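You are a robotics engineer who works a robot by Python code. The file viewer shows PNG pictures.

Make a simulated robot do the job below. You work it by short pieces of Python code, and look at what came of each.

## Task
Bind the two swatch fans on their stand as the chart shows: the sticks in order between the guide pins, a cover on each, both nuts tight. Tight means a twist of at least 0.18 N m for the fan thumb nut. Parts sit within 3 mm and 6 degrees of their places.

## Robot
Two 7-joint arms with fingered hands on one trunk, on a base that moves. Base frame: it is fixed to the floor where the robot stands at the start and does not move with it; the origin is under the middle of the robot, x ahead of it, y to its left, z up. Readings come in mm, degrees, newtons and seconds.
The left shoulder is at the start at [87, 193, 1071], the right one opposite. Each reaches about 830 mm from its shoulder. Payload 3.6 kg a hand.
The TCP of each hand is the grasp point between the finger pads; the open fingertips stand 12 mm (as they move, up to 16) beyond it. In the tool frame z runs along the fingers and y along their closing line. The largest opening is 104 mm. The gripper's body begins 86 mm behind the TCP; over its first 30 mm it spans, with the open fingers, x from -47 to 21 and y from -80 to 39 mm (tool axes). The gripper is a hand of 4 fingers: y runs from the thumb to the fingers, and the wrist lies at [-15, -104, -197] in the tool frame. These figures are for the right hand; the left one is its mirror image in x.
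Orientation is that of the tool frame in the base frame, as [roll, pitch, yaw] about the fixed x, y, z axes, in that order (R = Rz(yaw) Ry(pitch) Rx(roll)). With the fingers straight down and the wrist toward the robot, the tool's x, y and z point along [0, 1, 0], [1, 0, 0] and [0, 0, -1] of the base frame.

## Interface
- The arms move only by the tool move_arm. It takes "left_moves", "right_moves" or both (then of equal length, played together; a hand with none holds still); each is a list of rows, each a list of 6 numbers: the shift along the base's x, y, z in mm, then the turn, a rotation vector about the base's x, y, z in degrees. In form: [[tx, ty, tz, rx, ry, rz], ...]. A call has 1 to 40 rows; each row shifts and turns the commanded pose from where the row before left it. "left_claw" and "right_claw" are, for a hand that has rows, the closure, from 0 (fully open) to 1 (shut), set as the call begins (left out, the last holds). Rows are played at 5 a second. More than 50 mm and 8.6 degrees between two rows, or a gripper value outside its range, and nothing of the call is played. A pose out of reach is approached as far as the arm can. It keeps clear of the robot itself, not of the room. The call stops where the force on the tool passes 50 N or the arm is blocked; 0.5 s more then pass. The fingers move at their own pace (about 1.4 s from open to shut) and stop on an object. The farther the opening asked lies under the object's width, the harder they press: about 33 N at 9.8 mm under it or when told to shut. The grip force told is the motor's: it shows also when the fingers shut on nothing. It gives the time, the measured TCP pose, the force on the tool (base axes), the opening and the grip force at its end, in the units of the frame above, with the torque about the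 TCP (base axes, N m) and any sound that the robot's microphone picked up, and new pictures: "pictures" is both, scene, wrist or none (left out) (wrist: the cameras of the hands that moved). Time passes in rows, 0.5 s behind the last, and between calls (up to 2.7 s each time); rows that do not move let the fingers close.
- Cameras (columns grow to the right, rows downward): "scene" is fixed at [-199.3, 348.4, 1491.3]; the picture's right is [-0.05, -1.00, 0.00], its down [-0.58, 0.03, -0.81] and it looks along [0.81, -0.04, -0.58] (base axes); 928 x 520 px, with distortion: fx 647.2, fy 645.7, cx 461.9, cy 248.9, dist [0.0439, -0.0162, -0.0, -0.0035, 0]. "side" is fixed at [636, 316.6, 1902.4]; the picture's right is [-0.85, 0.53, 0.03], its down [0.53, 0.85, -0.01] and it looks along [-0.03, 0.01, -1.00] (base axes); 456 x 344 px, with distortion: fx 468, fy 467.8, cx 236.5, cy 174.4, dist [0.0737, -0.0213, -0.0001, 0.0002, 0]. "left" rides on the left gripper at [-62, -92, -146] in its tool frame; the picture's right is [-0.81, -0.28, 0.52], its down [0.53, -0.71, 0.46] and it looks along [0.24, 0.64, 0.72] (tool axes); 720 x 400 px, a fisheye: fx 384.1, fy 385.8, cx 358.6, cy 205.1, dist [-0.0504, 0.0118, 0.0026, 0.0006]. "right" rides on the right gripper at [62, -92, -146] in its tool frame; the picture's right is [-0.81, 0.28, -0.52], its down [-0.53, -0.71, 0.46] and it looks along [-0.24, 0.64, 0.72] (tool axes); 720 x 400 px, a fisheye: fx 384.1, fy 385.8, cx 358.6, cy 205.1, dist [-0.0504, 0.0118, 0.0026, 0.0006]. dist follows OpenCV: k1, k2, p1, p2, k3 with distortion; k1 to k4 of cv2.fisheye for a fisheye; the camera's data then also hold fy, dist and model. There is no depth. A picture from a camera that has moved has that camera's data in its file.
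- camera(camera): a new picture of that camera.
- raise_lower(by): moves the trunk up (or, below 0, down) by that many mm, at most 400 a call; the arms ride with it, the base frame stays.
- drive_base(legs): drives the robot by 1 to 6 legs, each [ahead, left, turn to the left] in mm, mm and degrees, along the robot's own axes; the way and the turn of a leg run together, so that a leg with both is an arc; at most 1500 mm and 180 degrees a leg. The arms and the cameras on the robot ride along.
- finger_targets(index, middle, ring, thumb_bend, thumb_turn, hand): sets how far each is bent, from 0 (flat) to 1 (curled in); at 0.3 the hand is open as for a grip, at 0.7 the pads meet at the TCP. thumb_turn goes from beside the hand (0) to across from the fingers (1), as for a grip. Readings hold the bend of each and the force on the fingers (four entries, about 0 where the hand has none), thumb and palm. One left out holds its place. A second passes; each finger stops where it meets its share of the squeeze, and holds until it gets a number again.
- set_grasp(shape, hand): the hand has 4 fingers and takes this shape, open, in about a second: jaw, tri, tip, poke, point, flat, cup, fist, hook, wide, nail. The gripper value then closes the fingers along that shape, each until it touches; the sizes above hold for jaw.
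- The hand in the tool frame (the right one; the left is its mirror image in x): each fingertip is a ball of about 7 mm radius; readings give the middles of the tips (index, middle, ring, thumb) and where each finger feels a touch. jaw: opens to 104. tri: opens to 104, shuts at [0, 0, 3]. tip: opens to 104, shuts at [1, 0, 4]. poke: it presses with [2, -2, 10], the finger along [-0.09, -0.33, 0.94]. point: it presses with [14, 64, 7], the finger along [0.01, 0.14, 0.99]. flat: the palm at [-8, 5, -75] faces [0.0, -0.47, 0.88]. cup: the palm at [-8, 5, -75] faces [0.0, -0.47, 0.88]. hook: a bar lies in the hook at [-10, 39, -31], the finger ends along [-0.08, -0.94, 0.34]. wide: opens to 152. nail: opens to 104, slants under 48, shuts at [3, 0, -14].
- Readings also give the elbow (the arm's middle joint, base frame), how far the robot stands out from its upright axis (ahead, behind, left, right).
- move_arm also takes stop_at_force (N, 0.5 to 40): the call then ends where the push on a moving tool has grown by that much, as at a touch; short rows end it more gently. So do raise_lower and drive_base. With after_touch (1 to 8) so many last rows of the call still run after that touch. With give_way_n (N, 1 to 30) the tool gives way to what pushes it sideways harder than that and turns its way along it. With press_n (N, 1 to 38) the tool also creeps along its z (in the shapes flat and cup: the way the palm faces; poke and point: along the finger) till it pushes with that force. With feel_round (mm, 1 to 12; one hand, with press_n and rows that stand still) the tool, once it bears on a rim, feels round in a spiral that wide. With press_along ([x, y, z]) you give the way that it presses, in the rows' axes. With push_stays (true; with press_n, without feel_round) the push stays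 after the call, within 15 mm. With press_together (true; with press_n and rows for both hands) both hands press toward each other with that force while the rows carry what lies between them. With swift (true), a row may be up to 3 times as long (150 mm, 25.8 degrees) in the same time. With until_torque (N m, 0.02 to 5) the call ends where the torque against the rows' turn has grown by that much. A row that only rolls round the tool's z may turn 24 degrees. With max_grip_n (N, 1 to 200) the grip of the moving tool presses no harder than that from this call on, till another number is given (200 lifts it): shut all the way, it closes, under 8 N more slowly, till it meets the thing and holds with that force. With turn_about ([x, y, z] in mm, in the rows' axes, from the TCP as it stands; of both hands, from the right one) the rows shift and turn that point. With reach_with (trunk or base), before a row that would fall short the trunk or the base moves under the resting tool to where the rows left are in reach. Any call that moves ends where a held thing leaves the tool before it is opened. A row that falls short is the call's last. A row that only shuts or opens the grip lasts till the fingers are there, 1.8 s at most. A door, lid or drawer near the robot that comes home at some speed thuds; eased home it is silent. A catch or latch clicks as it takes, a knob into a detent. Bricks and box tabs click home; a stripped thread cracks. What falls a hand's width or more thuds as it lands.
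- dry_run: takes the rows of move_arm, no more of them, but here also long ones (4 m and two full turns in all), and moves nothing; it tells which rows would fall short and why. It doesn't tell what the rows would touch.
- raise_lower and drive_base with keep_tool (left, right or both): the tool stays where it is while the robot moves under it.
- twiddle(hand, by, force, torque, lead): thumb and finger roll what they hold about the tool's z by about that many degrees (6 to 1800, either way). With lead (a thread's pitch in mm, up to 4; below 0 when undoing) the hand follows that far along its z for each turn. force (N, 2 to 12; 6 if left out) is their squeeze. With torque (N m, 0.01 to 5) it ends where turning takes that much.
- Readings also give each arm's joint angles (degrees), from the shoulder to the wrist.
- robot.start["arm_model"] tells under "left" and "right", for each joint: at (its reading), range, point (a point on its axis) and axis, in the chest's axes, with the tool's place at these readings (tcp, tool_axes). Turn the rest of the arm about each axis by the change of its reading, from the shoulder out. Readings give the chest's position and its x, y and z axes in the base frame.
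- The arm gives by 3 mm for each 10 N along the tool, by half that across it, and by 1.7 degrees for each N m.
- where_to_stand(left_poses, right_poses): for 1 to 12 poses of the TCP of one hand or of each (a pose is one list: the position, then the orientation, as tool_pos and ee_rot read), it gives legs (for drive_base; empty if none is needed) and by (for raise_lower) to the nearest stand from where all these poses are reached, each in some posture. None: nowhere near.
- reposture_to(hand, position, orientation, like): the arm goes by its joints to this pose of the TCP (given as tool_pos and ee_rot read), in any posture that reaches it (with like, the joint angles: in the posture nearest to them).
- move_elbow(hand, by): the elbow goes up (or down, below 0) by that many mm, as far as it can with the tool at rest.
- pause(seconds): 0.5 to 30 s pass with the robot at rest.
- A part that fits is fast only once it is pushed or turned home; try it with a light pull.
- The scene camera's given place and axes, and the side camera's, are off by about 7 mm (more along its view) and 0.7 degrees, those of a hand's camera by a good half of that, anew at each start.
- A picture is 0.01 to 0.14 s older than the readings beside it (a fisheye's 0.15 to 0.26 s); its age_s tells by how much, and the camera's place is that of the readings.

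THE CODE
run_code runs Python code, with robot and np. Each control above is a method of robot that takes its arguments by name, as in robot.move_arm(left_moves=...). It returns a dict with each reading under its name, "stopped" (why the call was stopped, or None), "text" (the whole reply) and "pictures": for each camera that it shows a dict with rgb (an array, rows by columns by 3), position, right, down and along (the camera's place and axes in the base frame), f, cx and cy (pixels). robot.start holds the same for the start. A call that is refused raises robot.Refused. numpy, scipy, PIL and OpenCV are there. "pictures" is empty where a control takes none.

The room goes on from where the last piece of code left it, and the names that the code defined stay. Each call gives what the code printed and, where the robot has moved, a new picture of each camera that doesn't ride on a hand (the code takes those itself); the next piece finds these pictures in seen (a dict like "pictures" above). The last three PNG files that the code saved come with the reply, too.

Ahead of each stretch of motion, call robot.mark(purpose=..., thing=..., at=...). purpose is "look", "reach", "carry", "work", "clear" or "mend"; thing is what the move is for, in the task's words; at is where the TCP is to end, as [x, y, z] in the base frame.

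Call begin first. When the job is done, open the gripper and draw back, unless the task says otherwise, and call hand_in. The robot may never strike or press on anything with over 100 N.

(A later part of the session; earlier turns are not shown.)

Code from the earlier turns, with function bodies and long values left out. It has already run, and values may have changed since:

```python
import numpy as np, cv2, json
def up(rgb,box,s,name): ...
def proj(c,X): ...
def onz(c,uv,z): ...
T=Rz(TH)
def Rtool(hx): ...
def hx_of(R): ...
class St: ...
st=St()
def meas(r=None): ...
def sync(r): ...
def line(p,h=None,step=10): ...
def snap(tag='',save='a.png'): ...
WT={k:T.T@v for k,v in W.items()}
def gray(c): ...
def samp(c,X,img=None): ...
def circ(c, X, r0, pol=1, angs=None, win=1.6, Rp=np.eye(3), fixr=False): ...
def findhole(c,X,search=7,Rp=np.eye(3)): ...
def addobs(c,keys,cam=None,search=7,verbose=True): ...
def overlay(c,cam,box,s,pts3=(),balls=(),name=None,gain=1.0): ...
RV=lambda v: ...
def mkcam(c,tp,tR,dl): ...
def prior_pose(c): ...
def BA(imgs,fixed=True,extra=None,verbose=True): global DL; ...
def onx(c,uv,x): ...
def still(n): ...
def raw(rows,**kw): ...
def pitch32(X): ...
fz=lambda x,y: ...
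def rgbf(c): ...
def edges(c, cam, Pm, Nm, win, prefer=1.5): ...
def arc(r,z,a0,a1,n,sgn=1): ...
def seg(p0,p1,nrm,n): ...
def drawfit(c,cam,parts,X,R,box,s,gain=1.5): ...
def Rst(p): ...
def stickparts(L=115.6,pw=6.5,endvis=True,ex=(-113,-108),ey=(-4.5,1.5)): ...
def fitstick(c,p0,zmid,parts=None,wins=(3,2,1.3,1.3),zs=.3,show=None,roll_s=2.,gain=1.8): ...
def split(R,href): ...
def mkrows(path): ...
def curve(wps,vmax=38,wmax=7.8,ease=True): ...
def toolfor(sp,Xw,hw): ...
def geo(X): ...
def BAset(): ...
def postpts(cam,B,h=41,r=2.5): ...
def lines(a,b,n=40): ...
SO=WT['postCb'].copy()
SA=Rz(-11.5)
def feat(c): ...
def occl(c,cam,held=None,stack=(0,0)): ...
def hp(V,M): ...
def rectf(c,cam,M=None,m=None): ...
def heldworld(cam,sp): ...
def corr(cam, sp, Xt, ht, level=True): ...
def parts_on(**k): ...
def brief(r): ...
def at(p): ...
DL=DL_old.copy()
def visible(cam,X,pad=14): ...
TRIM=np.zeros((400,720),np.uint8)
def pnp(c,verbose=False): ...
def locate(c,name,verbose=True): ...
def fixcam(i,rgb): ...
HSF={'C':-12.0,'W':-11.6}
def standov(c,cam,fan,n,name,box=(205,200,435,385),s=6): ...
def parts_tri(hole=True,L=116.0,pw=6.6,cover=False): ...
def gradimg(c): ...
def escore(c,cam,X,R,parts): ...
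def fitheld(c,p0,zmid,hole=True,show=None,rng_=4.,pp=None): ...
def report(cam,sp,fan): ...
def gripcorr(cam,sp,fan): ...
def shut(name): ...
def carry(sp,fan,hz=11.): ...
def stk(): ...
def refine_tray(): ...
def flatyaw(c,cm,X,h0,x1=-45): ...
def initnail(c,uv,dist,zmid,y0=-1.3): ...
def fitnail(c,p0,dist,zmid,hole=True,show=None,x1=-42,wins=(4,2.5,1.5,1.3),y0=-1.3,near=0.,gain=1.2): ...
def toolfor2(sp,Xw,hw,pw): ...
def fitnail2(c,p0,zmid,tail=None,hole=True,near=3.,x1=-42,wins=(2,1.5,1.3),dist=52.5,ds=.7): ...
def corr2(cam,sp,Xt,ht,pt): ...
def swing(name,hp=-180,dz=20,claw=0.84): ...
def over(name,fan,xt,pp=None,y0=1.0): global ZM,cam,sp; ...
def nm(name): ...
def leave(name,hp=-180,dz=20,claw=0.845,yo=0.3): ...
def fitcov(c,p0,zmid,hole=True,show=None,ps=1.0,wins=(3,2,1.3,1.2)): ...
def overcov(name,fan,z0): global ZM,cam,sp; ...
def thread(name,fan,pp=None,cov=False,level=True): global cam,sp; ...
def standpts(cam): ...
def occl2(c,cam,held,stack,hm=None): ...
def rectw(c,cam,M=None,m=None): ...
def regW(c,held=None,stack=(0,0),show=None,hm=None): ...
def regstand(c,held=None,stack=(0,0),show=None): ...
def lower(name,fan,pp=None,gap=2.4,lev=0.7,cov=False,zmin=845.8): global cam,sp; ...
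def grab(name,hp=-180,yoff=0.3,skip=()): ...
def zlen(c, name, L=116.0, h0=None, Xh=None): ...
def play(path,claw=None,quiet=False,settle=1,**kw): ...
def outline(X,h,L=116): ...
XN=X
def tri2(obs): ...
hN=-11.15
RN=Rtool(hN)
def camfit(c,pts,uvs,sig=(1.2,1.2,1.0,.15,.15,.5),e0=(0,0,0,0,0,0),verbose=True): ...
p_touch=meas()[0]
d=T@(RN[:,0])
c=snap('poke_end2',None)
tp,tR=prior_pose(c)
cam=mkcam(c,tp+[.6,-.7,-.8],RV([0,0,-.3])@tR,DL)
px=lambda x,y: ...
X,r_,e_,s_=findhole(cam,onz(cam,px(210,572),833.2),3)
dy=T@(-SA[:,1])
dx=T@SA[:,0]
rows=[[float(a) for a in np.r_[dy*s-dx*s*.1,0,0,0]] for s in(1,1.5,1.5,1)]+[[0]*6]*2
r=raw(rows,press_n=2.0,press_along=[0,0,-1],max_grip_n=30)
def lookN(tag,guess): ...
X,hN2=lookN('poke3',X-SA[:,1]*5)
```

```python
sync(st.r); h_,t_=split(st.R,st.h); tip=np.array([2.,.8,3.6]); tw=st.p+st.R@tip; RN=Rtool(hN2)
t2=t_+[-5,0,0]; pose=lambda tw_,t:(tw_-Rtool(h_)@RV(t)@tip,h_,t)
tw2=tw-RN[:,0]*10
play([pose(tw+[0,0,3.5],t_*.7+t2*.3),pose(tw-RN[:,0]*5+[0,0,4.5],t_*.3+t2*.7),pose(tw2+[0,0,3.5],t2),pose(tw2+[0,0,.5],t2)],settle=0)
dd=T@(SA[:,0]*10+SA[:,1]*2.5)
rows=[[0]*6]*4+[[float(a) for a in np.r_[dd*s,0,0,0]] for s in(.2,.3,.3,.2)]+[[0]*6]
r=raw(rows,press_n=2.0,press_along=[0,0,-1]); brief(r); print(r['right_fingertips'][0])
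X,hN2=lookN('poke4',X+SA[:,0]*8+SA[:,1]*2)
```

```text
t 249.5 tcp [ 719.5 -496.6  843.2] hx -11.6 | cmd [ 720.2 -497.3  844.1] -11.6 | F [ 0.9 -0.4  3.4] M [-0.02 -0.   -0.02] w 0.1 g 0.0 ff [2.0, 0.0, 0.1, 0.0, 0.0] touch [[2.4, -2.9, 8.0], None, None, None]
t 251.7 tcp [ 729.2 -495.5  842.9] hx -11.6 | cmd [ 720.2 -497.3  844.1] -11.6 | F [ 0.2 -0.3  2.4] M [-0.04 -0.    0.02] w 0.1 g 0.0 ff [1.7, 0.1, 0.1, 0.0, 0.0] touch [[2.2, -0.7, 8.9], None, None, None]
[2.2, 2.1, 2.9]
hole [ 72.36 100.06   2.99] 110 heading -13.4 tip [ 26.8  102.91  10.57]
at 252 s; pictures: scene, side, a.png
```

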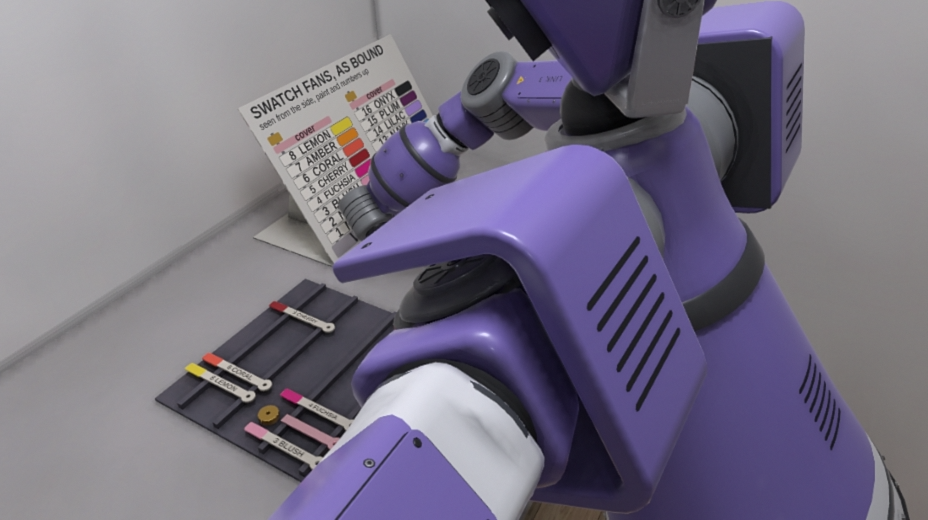

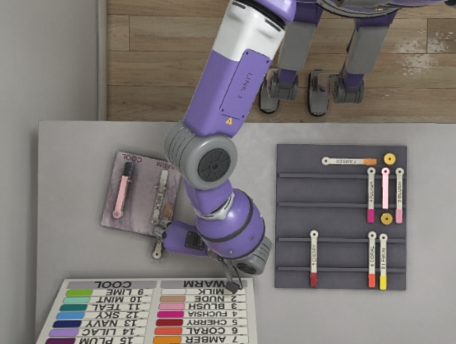

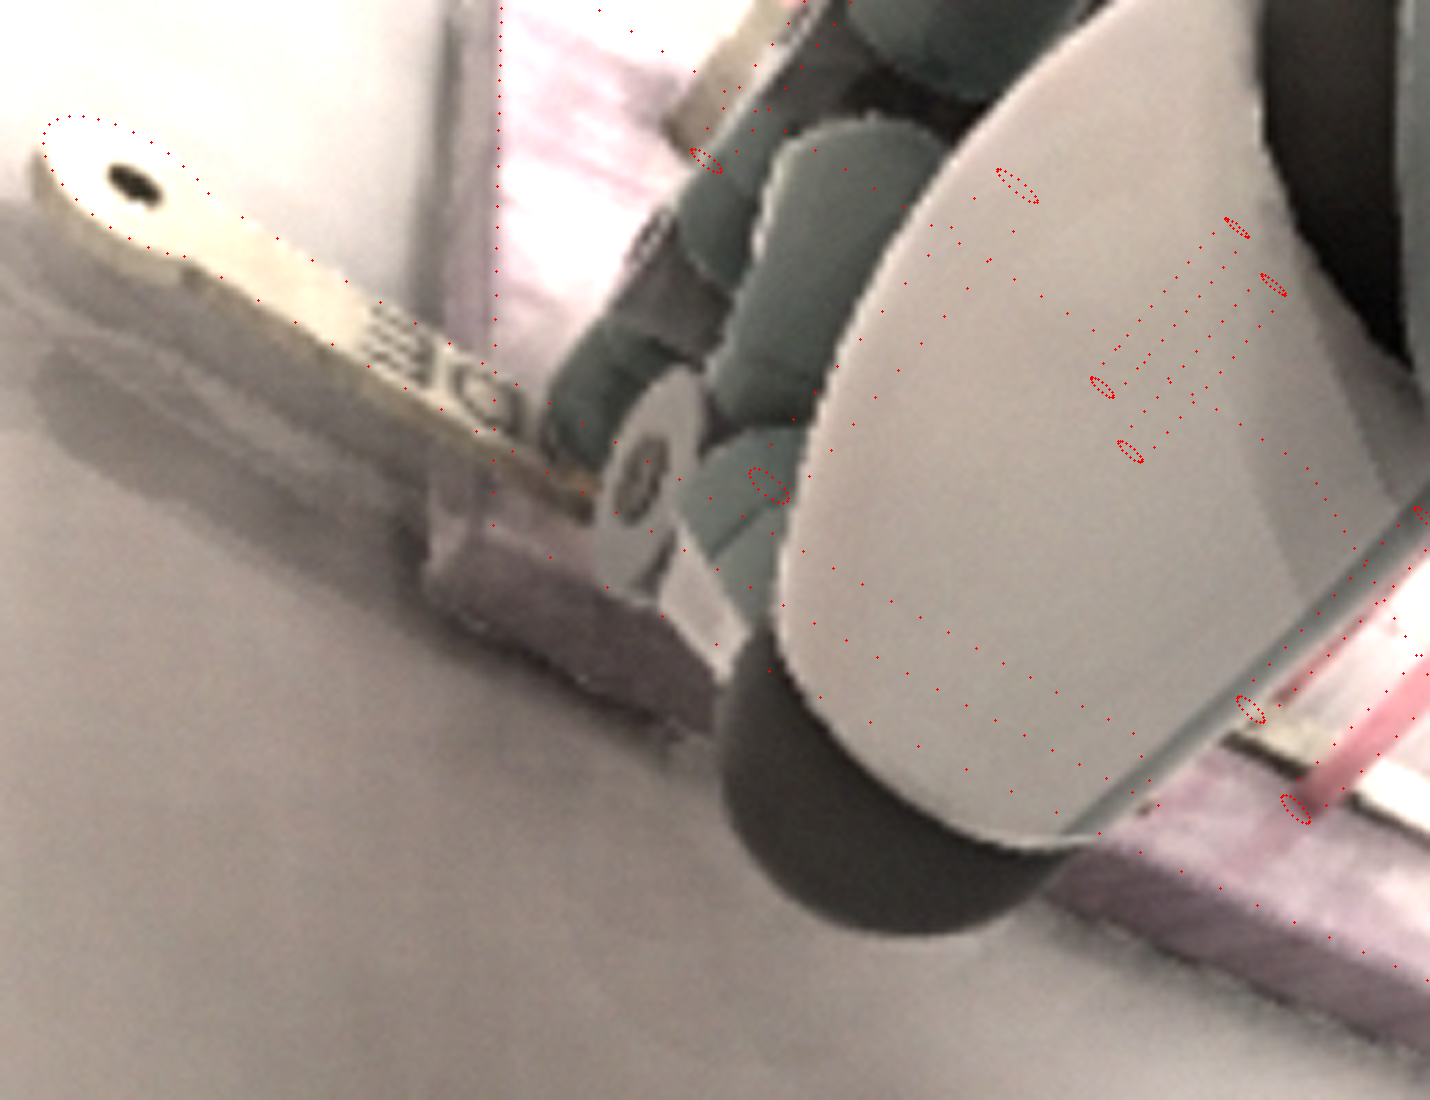

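```python
dd=T@(SA[:,0]*2.2); r=raw([[float(a) for a in np.r_[dd*s,0,0,0]] for s in(.5,.5)],press_n=2.0,press_along=[0,0,-1])
XN2=X+SA[:,0]*2.2; sync(r); h_,t_=split(st.R,st.h); hG=hN2
GXN=22.3; pg=XN2-Rtool(hG)@np.array([GXN,0.3,2.8])+[-.8,.6,22]
robot.mark(purpose='mend',thing='stick 2 NUDE',at=at(pg-[0,0,22]))
path=[(st.p+[0,0,2],h_,t_)]+curve([(st.p+[0,0,8],h_,t_),(st.p+[10,-4,17],h_,t_*.7),(pg,hG,np.zeros(3))])
r=play(path,settle=0)
st.r=robot.set_grasp(shape='tri',hand='right'); r=raw(still(6),right_claw=0.845,max_grip_n=5); brief(r); print(r['right_fingertips'])
c=snap('nude2_pre',None); tp,tR=prior_pose(c); cam=mkcam(c,tp+[.6,-.7,.4],RV([0,0,-.4])@tR,DL)
X,r_,e_,s_=findhole(cam,XN2,6); h=flatyaw(c,cam,X,-12,-35); print('hole',SA.T@(X-SO),round(s_),'heading',round(h,1),'in tool',cam['tR'].T@(X-cam['tp']))
overlay(c,cam,(240,130,560,400),4.5,pts3=outline(X,h)+standpts(cam),gain=1.7,name='a.png')
```

```text
t 254.4 tcp [ 756.  -507.   858.1] hx -13.2 | cmd [ 755.4 -506.3  858. ] -13.4 | F [-0.1 -0.3  0.1] M [-0.01 -0.03  0.  ] w 0.1 g 0.0 ff [0.0, 0.1, 0.0, 0.0, 0.0] touch None
t 257.9 tcp [ 756.  -507.2  858.3] hx -13.2 | cmd [ 755.4 -506.3  858. ] -13.4 | F [-0.9  0.3 -1.3] M [ 0.04 -0.    0.  ] w 15.8 g 0.1 ff [0.0, 0.1, 0.0, 0.1, 0.1] touch None
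[[7.7, 15.3, 3.4], [-9.1, 14.8, 3.3], [-24.0, -6.7, -55.8], [0.2, -15.5, 2.7]]
hole [ 76.5  105.33   2.99] 69 heading -13.7 in tool [23.83 -5.47 25.43]
at 258 s; pictures: scene, side, a.png
```

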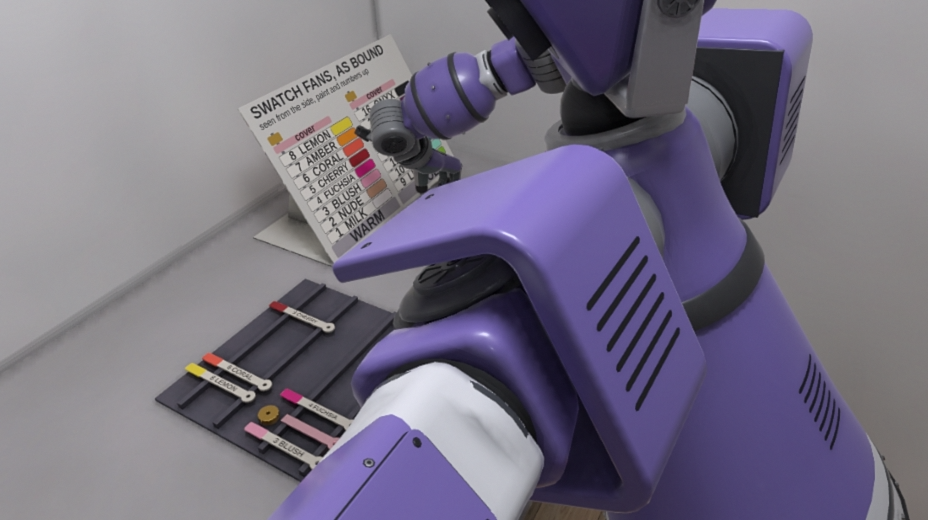

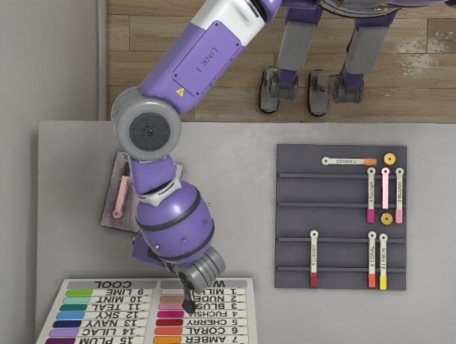

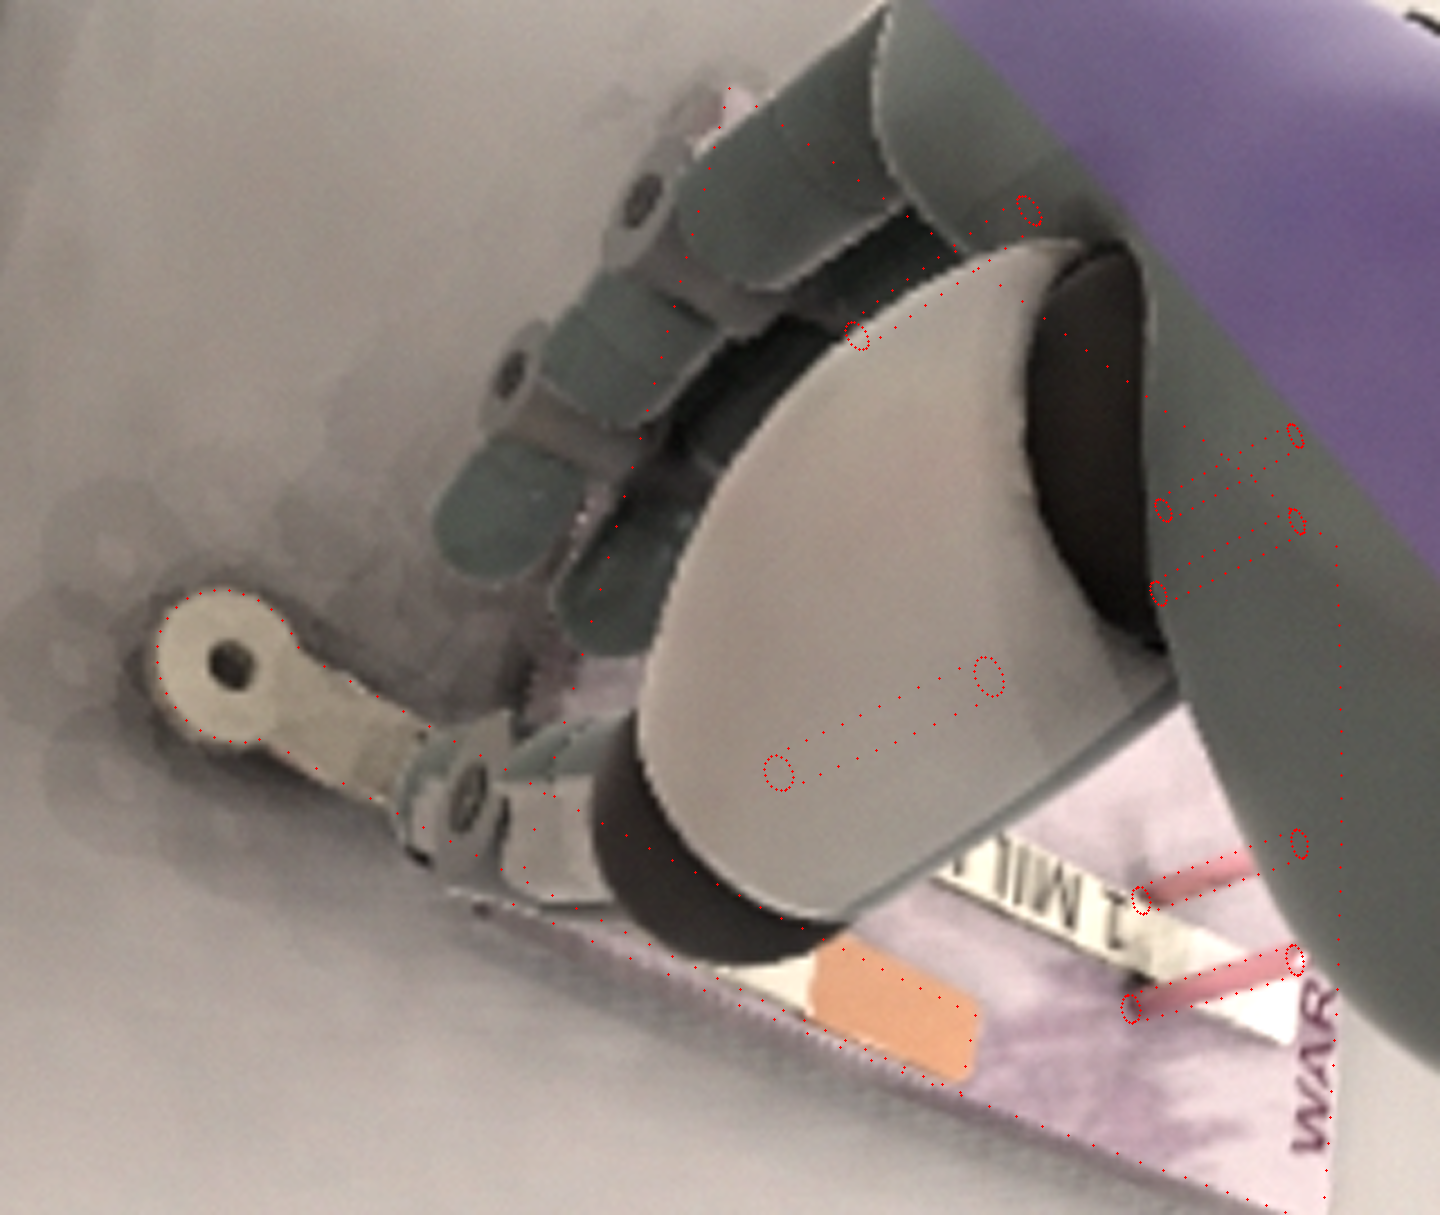

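```python
def zlen(c,cam,X,h0,L=116.):
    tl=parts_tri()[1]
    _,h,dl=max((escore(c,cam,X+dl*Rtool(h)[:,0],Rtool(h),tl),h,dl) for h in np.arange(h0-4,h0+4,.3) for dl in np.arange(-2.4,2.5,.4))
    Pm,Nn,Tt=seg([-116,-4,0],[-116,4,0],[-1,0,0],12); R=Rtool(h)
    q,n,g=edges(c,cam,X+dl*R[:,0]+Pm@R.T,(Nn@R.T,Tt@R.T),1.5); Q=np.array([onz(cam,u,X[2]) for u in q]); Lm=-np.median((Q-X)@R[:,0])
    xt=cam['tR'].T@(X-cam['tp']); return (xt[2]+146)*115.5/Lm-146,h,Lm
print('prior',cam['tp'],zlen(c,cam,X,-13))
hm=cv2.dilate((TRIM>0).astype(np.uint8),np.ones((5,5),np.uint8)); cv2.polylines(hm,[proj(cam,X-np.linspace(0,120,10)[:,None]*Rtool(-13)[:,0]).round().astype(np.int32)],False,1,34)
cam2,e,ncc=regW(c,None,(9,1),hm=hm,show='b.png'); X2=findhole(cam2,X,3)[0]; print(e,ncc,cam2['tp'],cam2['tR'].T@(X2-cam2['tp']),SA.T@(X2-SO),zlen(c,cam2,X2,-13))
```

```text
prior [ 756.41 -507.26  858.7 ] (np.float64(22.944019797987323), np.float64(-13.09999999999999), np.float64(117.20000000000006))
[ 0.79  0.43 -0.46 -0.65] 0.9618568166851934 [ 756.7  -506.75  857.85] [24.01 -5.9  24.57] [ 76.9  106.22   2.99] (np.float64(22.926639115431954), np.float64(-13.399999999999991), np.float64(116.6266106223982))
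at 258 s; pictures: b.png
```

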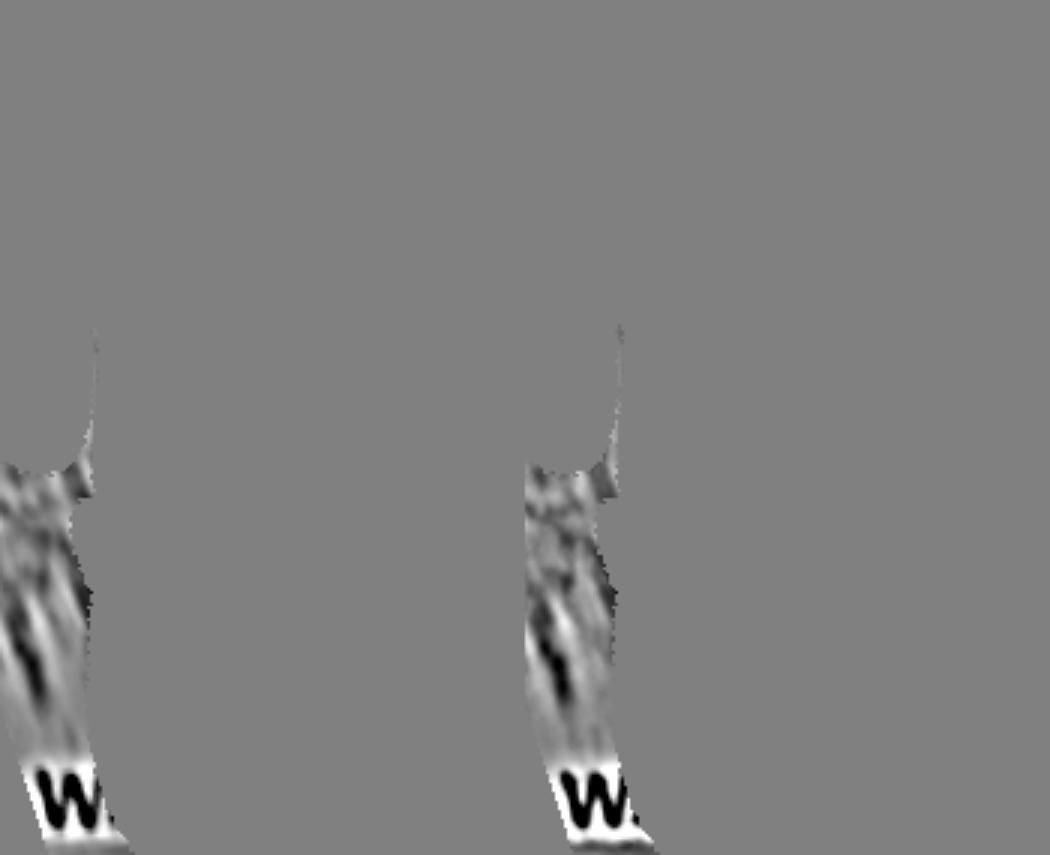

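```python
p=st.p+cam2['tR']@(np.array([24.1,-6.3,24.0])-[23.5,0.3,2.8]); dz=st.p[2]-p[2]; print(p-st.p)
r=play([(p+[0,0,dz*f]-(p-st.p)*[1,1,0]*g,hG) for f,g in((.85,.45),(.63,.05),(.4,0),(.2,0),(.06,0),(0,0),(0,0))],stop_at_force=2)
def lookN2(tag):
    c=snap(tag,None); tp,tR=prior_pose(c); cam=mkcam(c,tp,tR,DL)
    hm=cv2.dilate((TRIM>0).astype(np.uint8),np.ones((5,5),np.uint8)); cv2.polylines(hm,[proj(cam,X2-np.linspace(0,120,10)[:,None]*Rtool(-13)[:,0]).round().astype(np.int32)],False,1,38)
    cam,e,ncc=regW(c,None,(9,1),hm=hm); X=findhole(cam,X2,4)[0]; xt=cam['tR'].T@(X-cam['tp']); zl,h,Lm=zlen(c,cam,X,-13)
    print('reg',e,round(ncc,2),'hole',SA.T@(X-SO),'in tool',xt,'z by length %.2f, heading %.1f, by reading %.2f'%(zl,h,c['tp'][2]-833.2))
    overlay(c,cam,(240,170,560,400),4.5,pts3=outline(X,h)+standpts(cam),gain=1.7,name='a.png'); return xt
xt=lookN2('nude2_down')
```

```text
[  2.1    6.28 -21.2 ]
t 259.6 tcp [ 757.3 -501.4  836.2] hx -13.2 | cmd [ 757.5 -500.   836.8] -13.4 | F [ 0.4 -0.5 -0.2] M [-0.01  0.   -0.02] w 15.8 g 0.0 ff [0.0, 0.0, 0.0, 0.1, 0.1] touch None
reg [ 1.02 -0.72  0.42 -0.79] 0.95 hole [ 76.67 105.73   2.99] in tool [22.87 -0.91  3.46] z by length 2.31, heading -12.2, by reading 3.00
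at 260 s; pictures: scene, side, a.png
```

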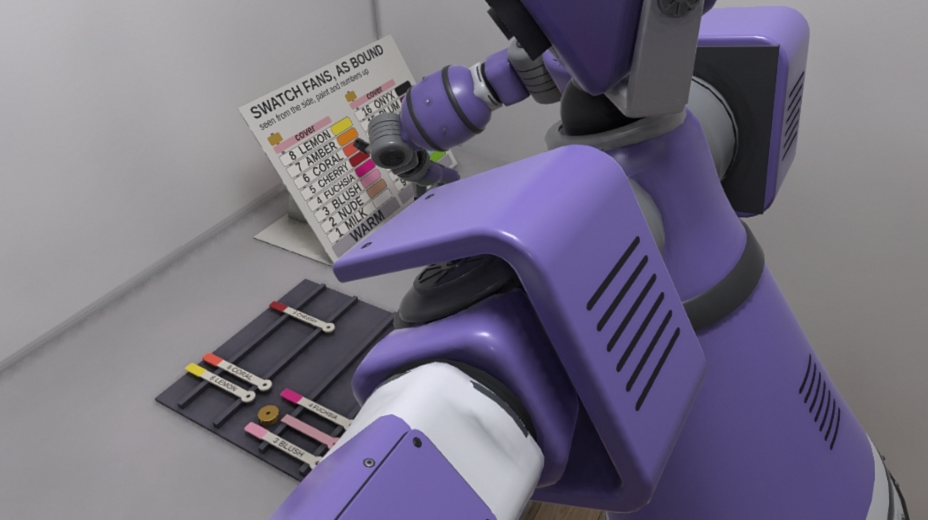

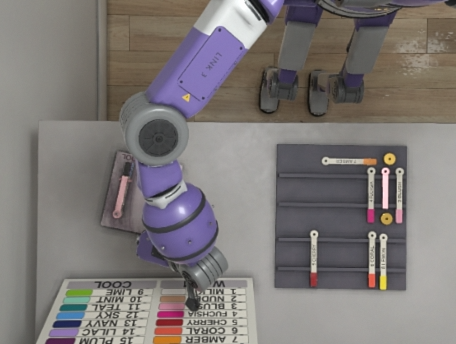

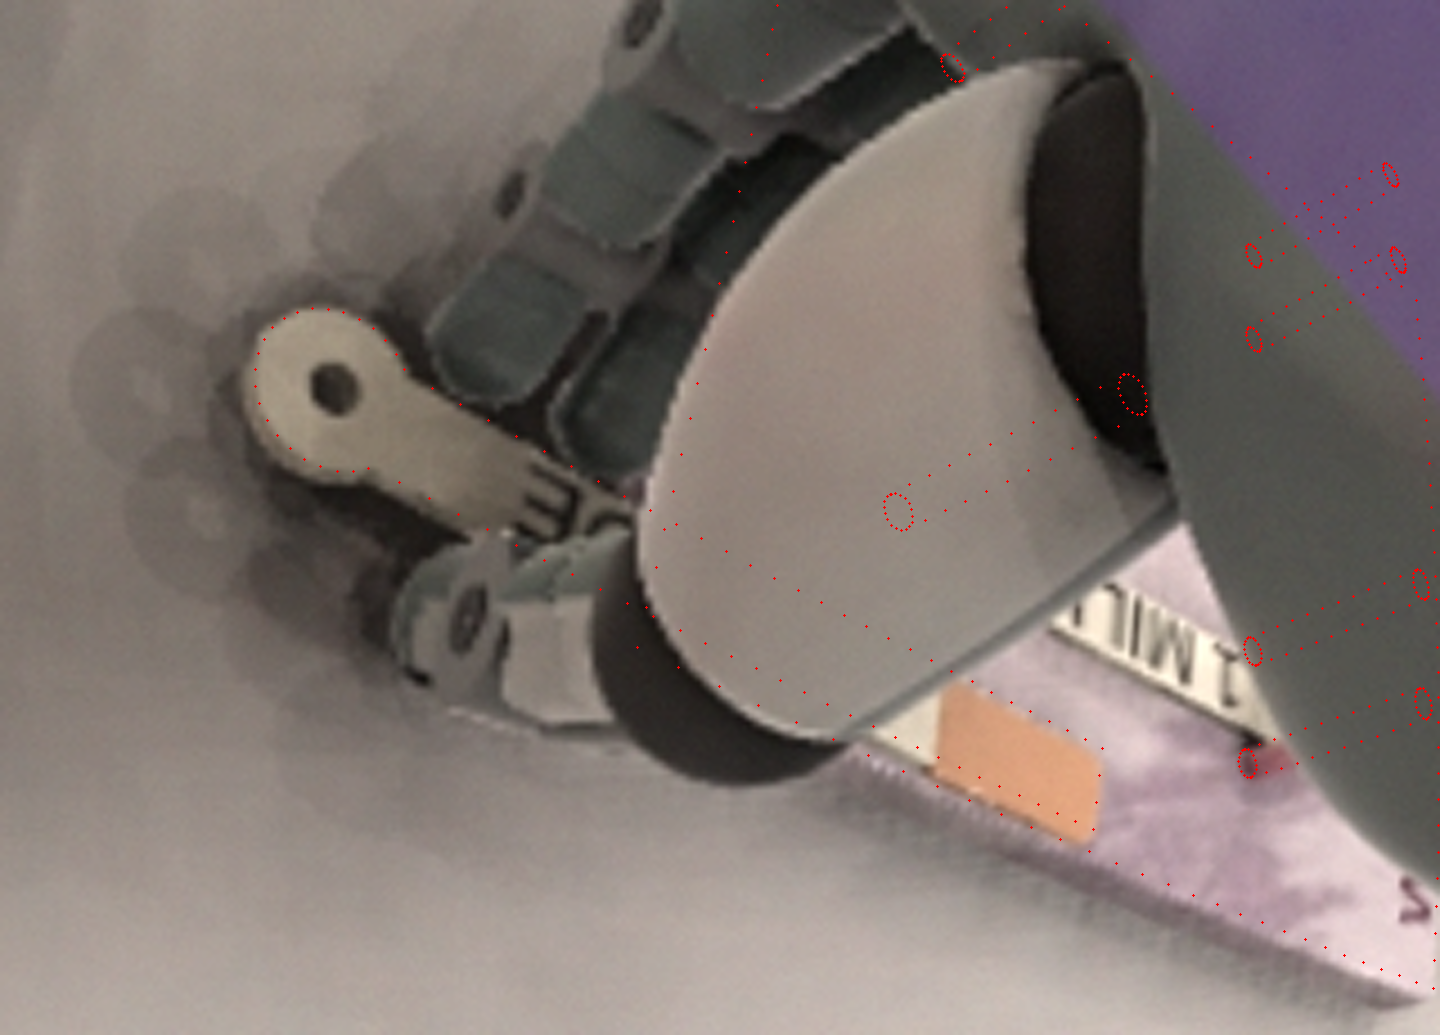

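```python
r=raw(still(3),right_claw=1.0,max_grip_n=5); brief(r); print(r['right_fingertips']); assert min(r['right_finger forces'][i] for i in(0,1,4))>1
c=snap('nude2_shut',None); ZM=2.9+1.5
sp,rms=fitheld(c,[22.8,-.5,2.9,0,0,0],ZM,show='b.png'); print('gripped',sp,rms); assert rms<.5 and abs(sp[3])<3
sp[5]=0
robot.mark(purpose='carry',thing='stick 2 NUDE',at=at(WT['postWb']-SA[:,0]*23+[0,0,15]))
p,R=toolfor(sp,WT['postWt']+[0,0,9],HSF['W']+.6); h,t=split(R,0); p=p-np.array([1.,-1.5,-.3]); p0=st.p.copy()
path=[(p0+[0,0,3],hG)]+curve([(p0+[0,0,25],hG),(p0+[-8,0,48],hG,t*.5),((p0+p)/2*[1,1,0]+[0,0,p[2]+6],h,t),(p+[0,0,1],h,t)],vmax=26)+[(p,h,t)]
r=play(path); assert not r['stopped']
c=snap('nude2_over',None); sp,rms=fitheld(c,sp,ZM,show='b.png'); print('held',sp,round(rms,2))
cam,e,ncc=regstand(c,sp,stk()); print('reg',e,round(ncc,2)); report(cam,sp,'W'); standov(c,cam,'W',1,'a.png',box=(235,185,515,400),s=5)
```

```text
t 260.9 tcp [ 757.5 -501.3  836.4] hx -13.2 | cmd [ 757.5 -500.   836.8] -13.4 | F [ 0.   0.9 -0.6] M [-0.   -0.01 -0.01] w 5.7 g 4.2 ff [3.1, 3.0, 0.0, 0.0, 6.3] touch [[8.3, 4.7, 3.5], [-8.3, 5.1, 3.9], None, [0.0, -7.0, 3.0]]
[[9.1, 10.9, 5.1], [-6.9, 10.7, 4.1], [-24.6, -6.9, -61.7], [0.1, -11.9, 3.4]]
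gripped [23.01  0.14  3.69 -2.03 -0.87  0.61] 0.3456489243250146
t 262.9 tcp [ 677.4 -509.1  881.6] hx -11.6 | cmd [ 677.3 -509.8  883.1] -11.9 | F [ 0.5 -1.   0.8] M [0.04 0.04 0.  ] w 5.7 g 5.0 ff [3.1, 3.1, 0.0, 0.0, 6.2] touch [[8.7, 5.1, 3.8], [-8.4, 4.8, 4.2], None, [0.0, -6.9, 3.7]]
held [23.21 -0.08  3.45 -1.4  -0.63  2.58] 0.24
reg [ 1.64 -0.72  2.3  -0.69] 0.95
hole-tip (stand axes) [ 0.33  1.9  10.82] heading -11.63 pitch 0.67 at pins [ 0.34  2.1  18.19]
at 263 s; pictures: scene, side, b.png, a.png
```

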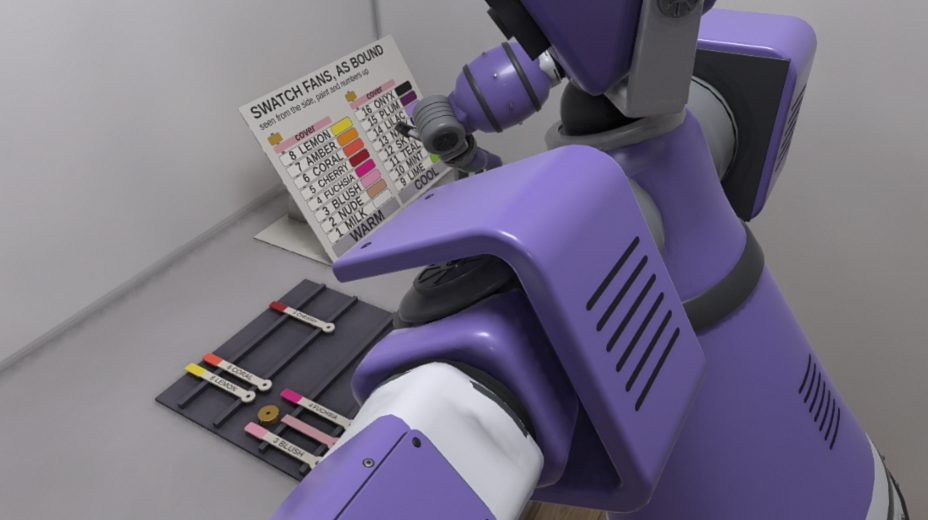

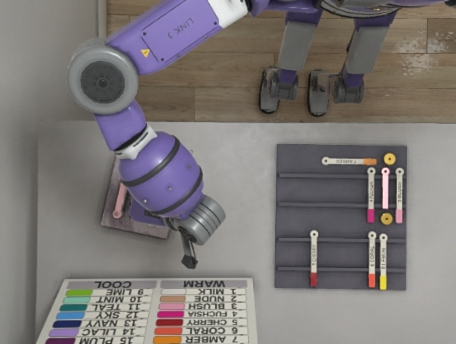

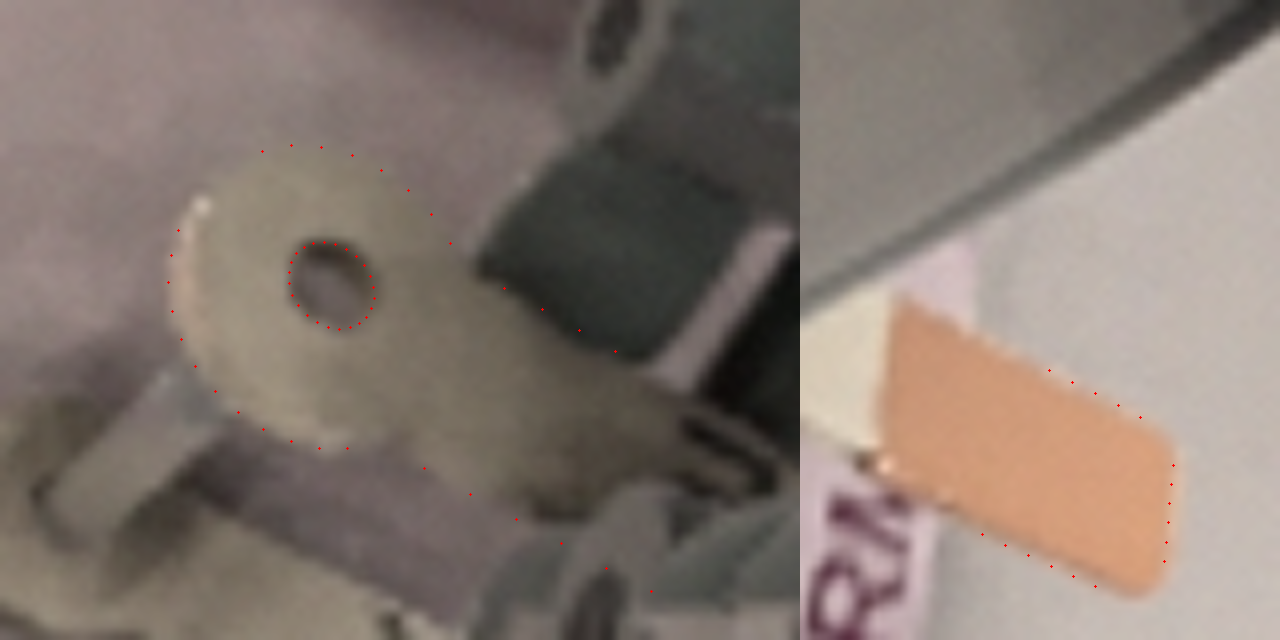

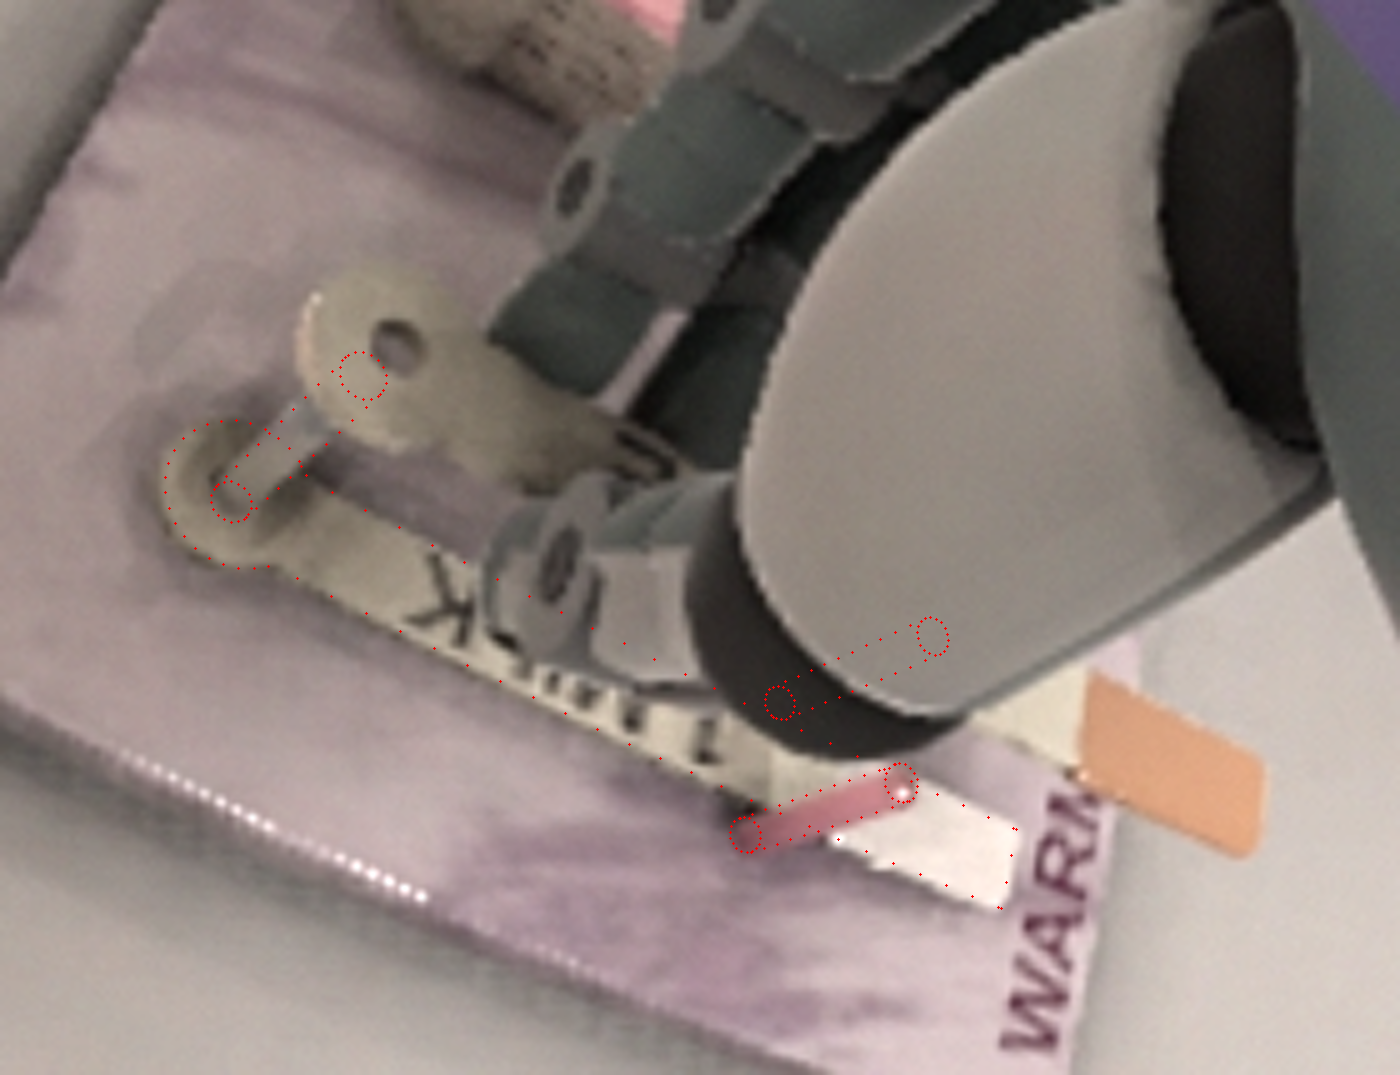

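```python
dsp=thread('nude','W',level=False)
X,hw,pw=heldworld(cam,sp); dd=SA.T@(X-WT['postWt'])
if dd[2]<0.3 and abs(dsp[3])<2.5 and np.hypot(dd[0],dd[1])<1.5: lower('nude','W',zmin=846.3)
```

```text
step [ -0.61  -1.83 -12.62] 0.03
t 264.2 tcp [ 676.3 -513.3  869.3] hx -11.6 | cmd [ 676.7 -511.7  870.4] -11.8 | F [0.4 0.6 0.3] M [-0.04  0.01  0.  ] w 4.5 g 5.0 ff [3.0, 2.8, 0.0, 0.0, 6.0] touch [[8.9, 5.4, 5.2], [-8.3, 4.7, 3.3], None, [1.3, -7.6, 3.5]]
change in hand [ 0.19 -0.85 -0.22  0.61  0.15 -2.1 ] 0.31
reg [ 1.76 -0.44  3.17 -0.73] 0.94
hole-tip (stand axes) [ 0.64 -0.48 -0.84] heading -11.86 pitch 1.22 at pins [0.66 0.03 5.79]
t 266.1 tcp [ 675.9 -513.1  844.4] hx -11.5 | cmd [ 676.2 -511.6  844.3] -11.8 | F [0.  0.1 0.6] M [-0.01 -0.03  0.02] w 4.5 g 4.4 ff [3.4, 3.7, 0.1, 0.0, 6.5] touch [[8.6, 5.3, 4.8], [-8.6, 5.8, 5.6], None, [0.7, -7.9, 3.3]]
reg [ 1.42  0.14  0.24 -0.79] 0.92
hole-tip (stand axes) [ -0.18  -0.41 -28.77] heading -12.06 pitch 0.52 at pins [ -0.17   0.36 -21.2 ]
drop 26.1, left over the stack 5.7
at 266 s; pictures: scene, side, a.png, b.png
```

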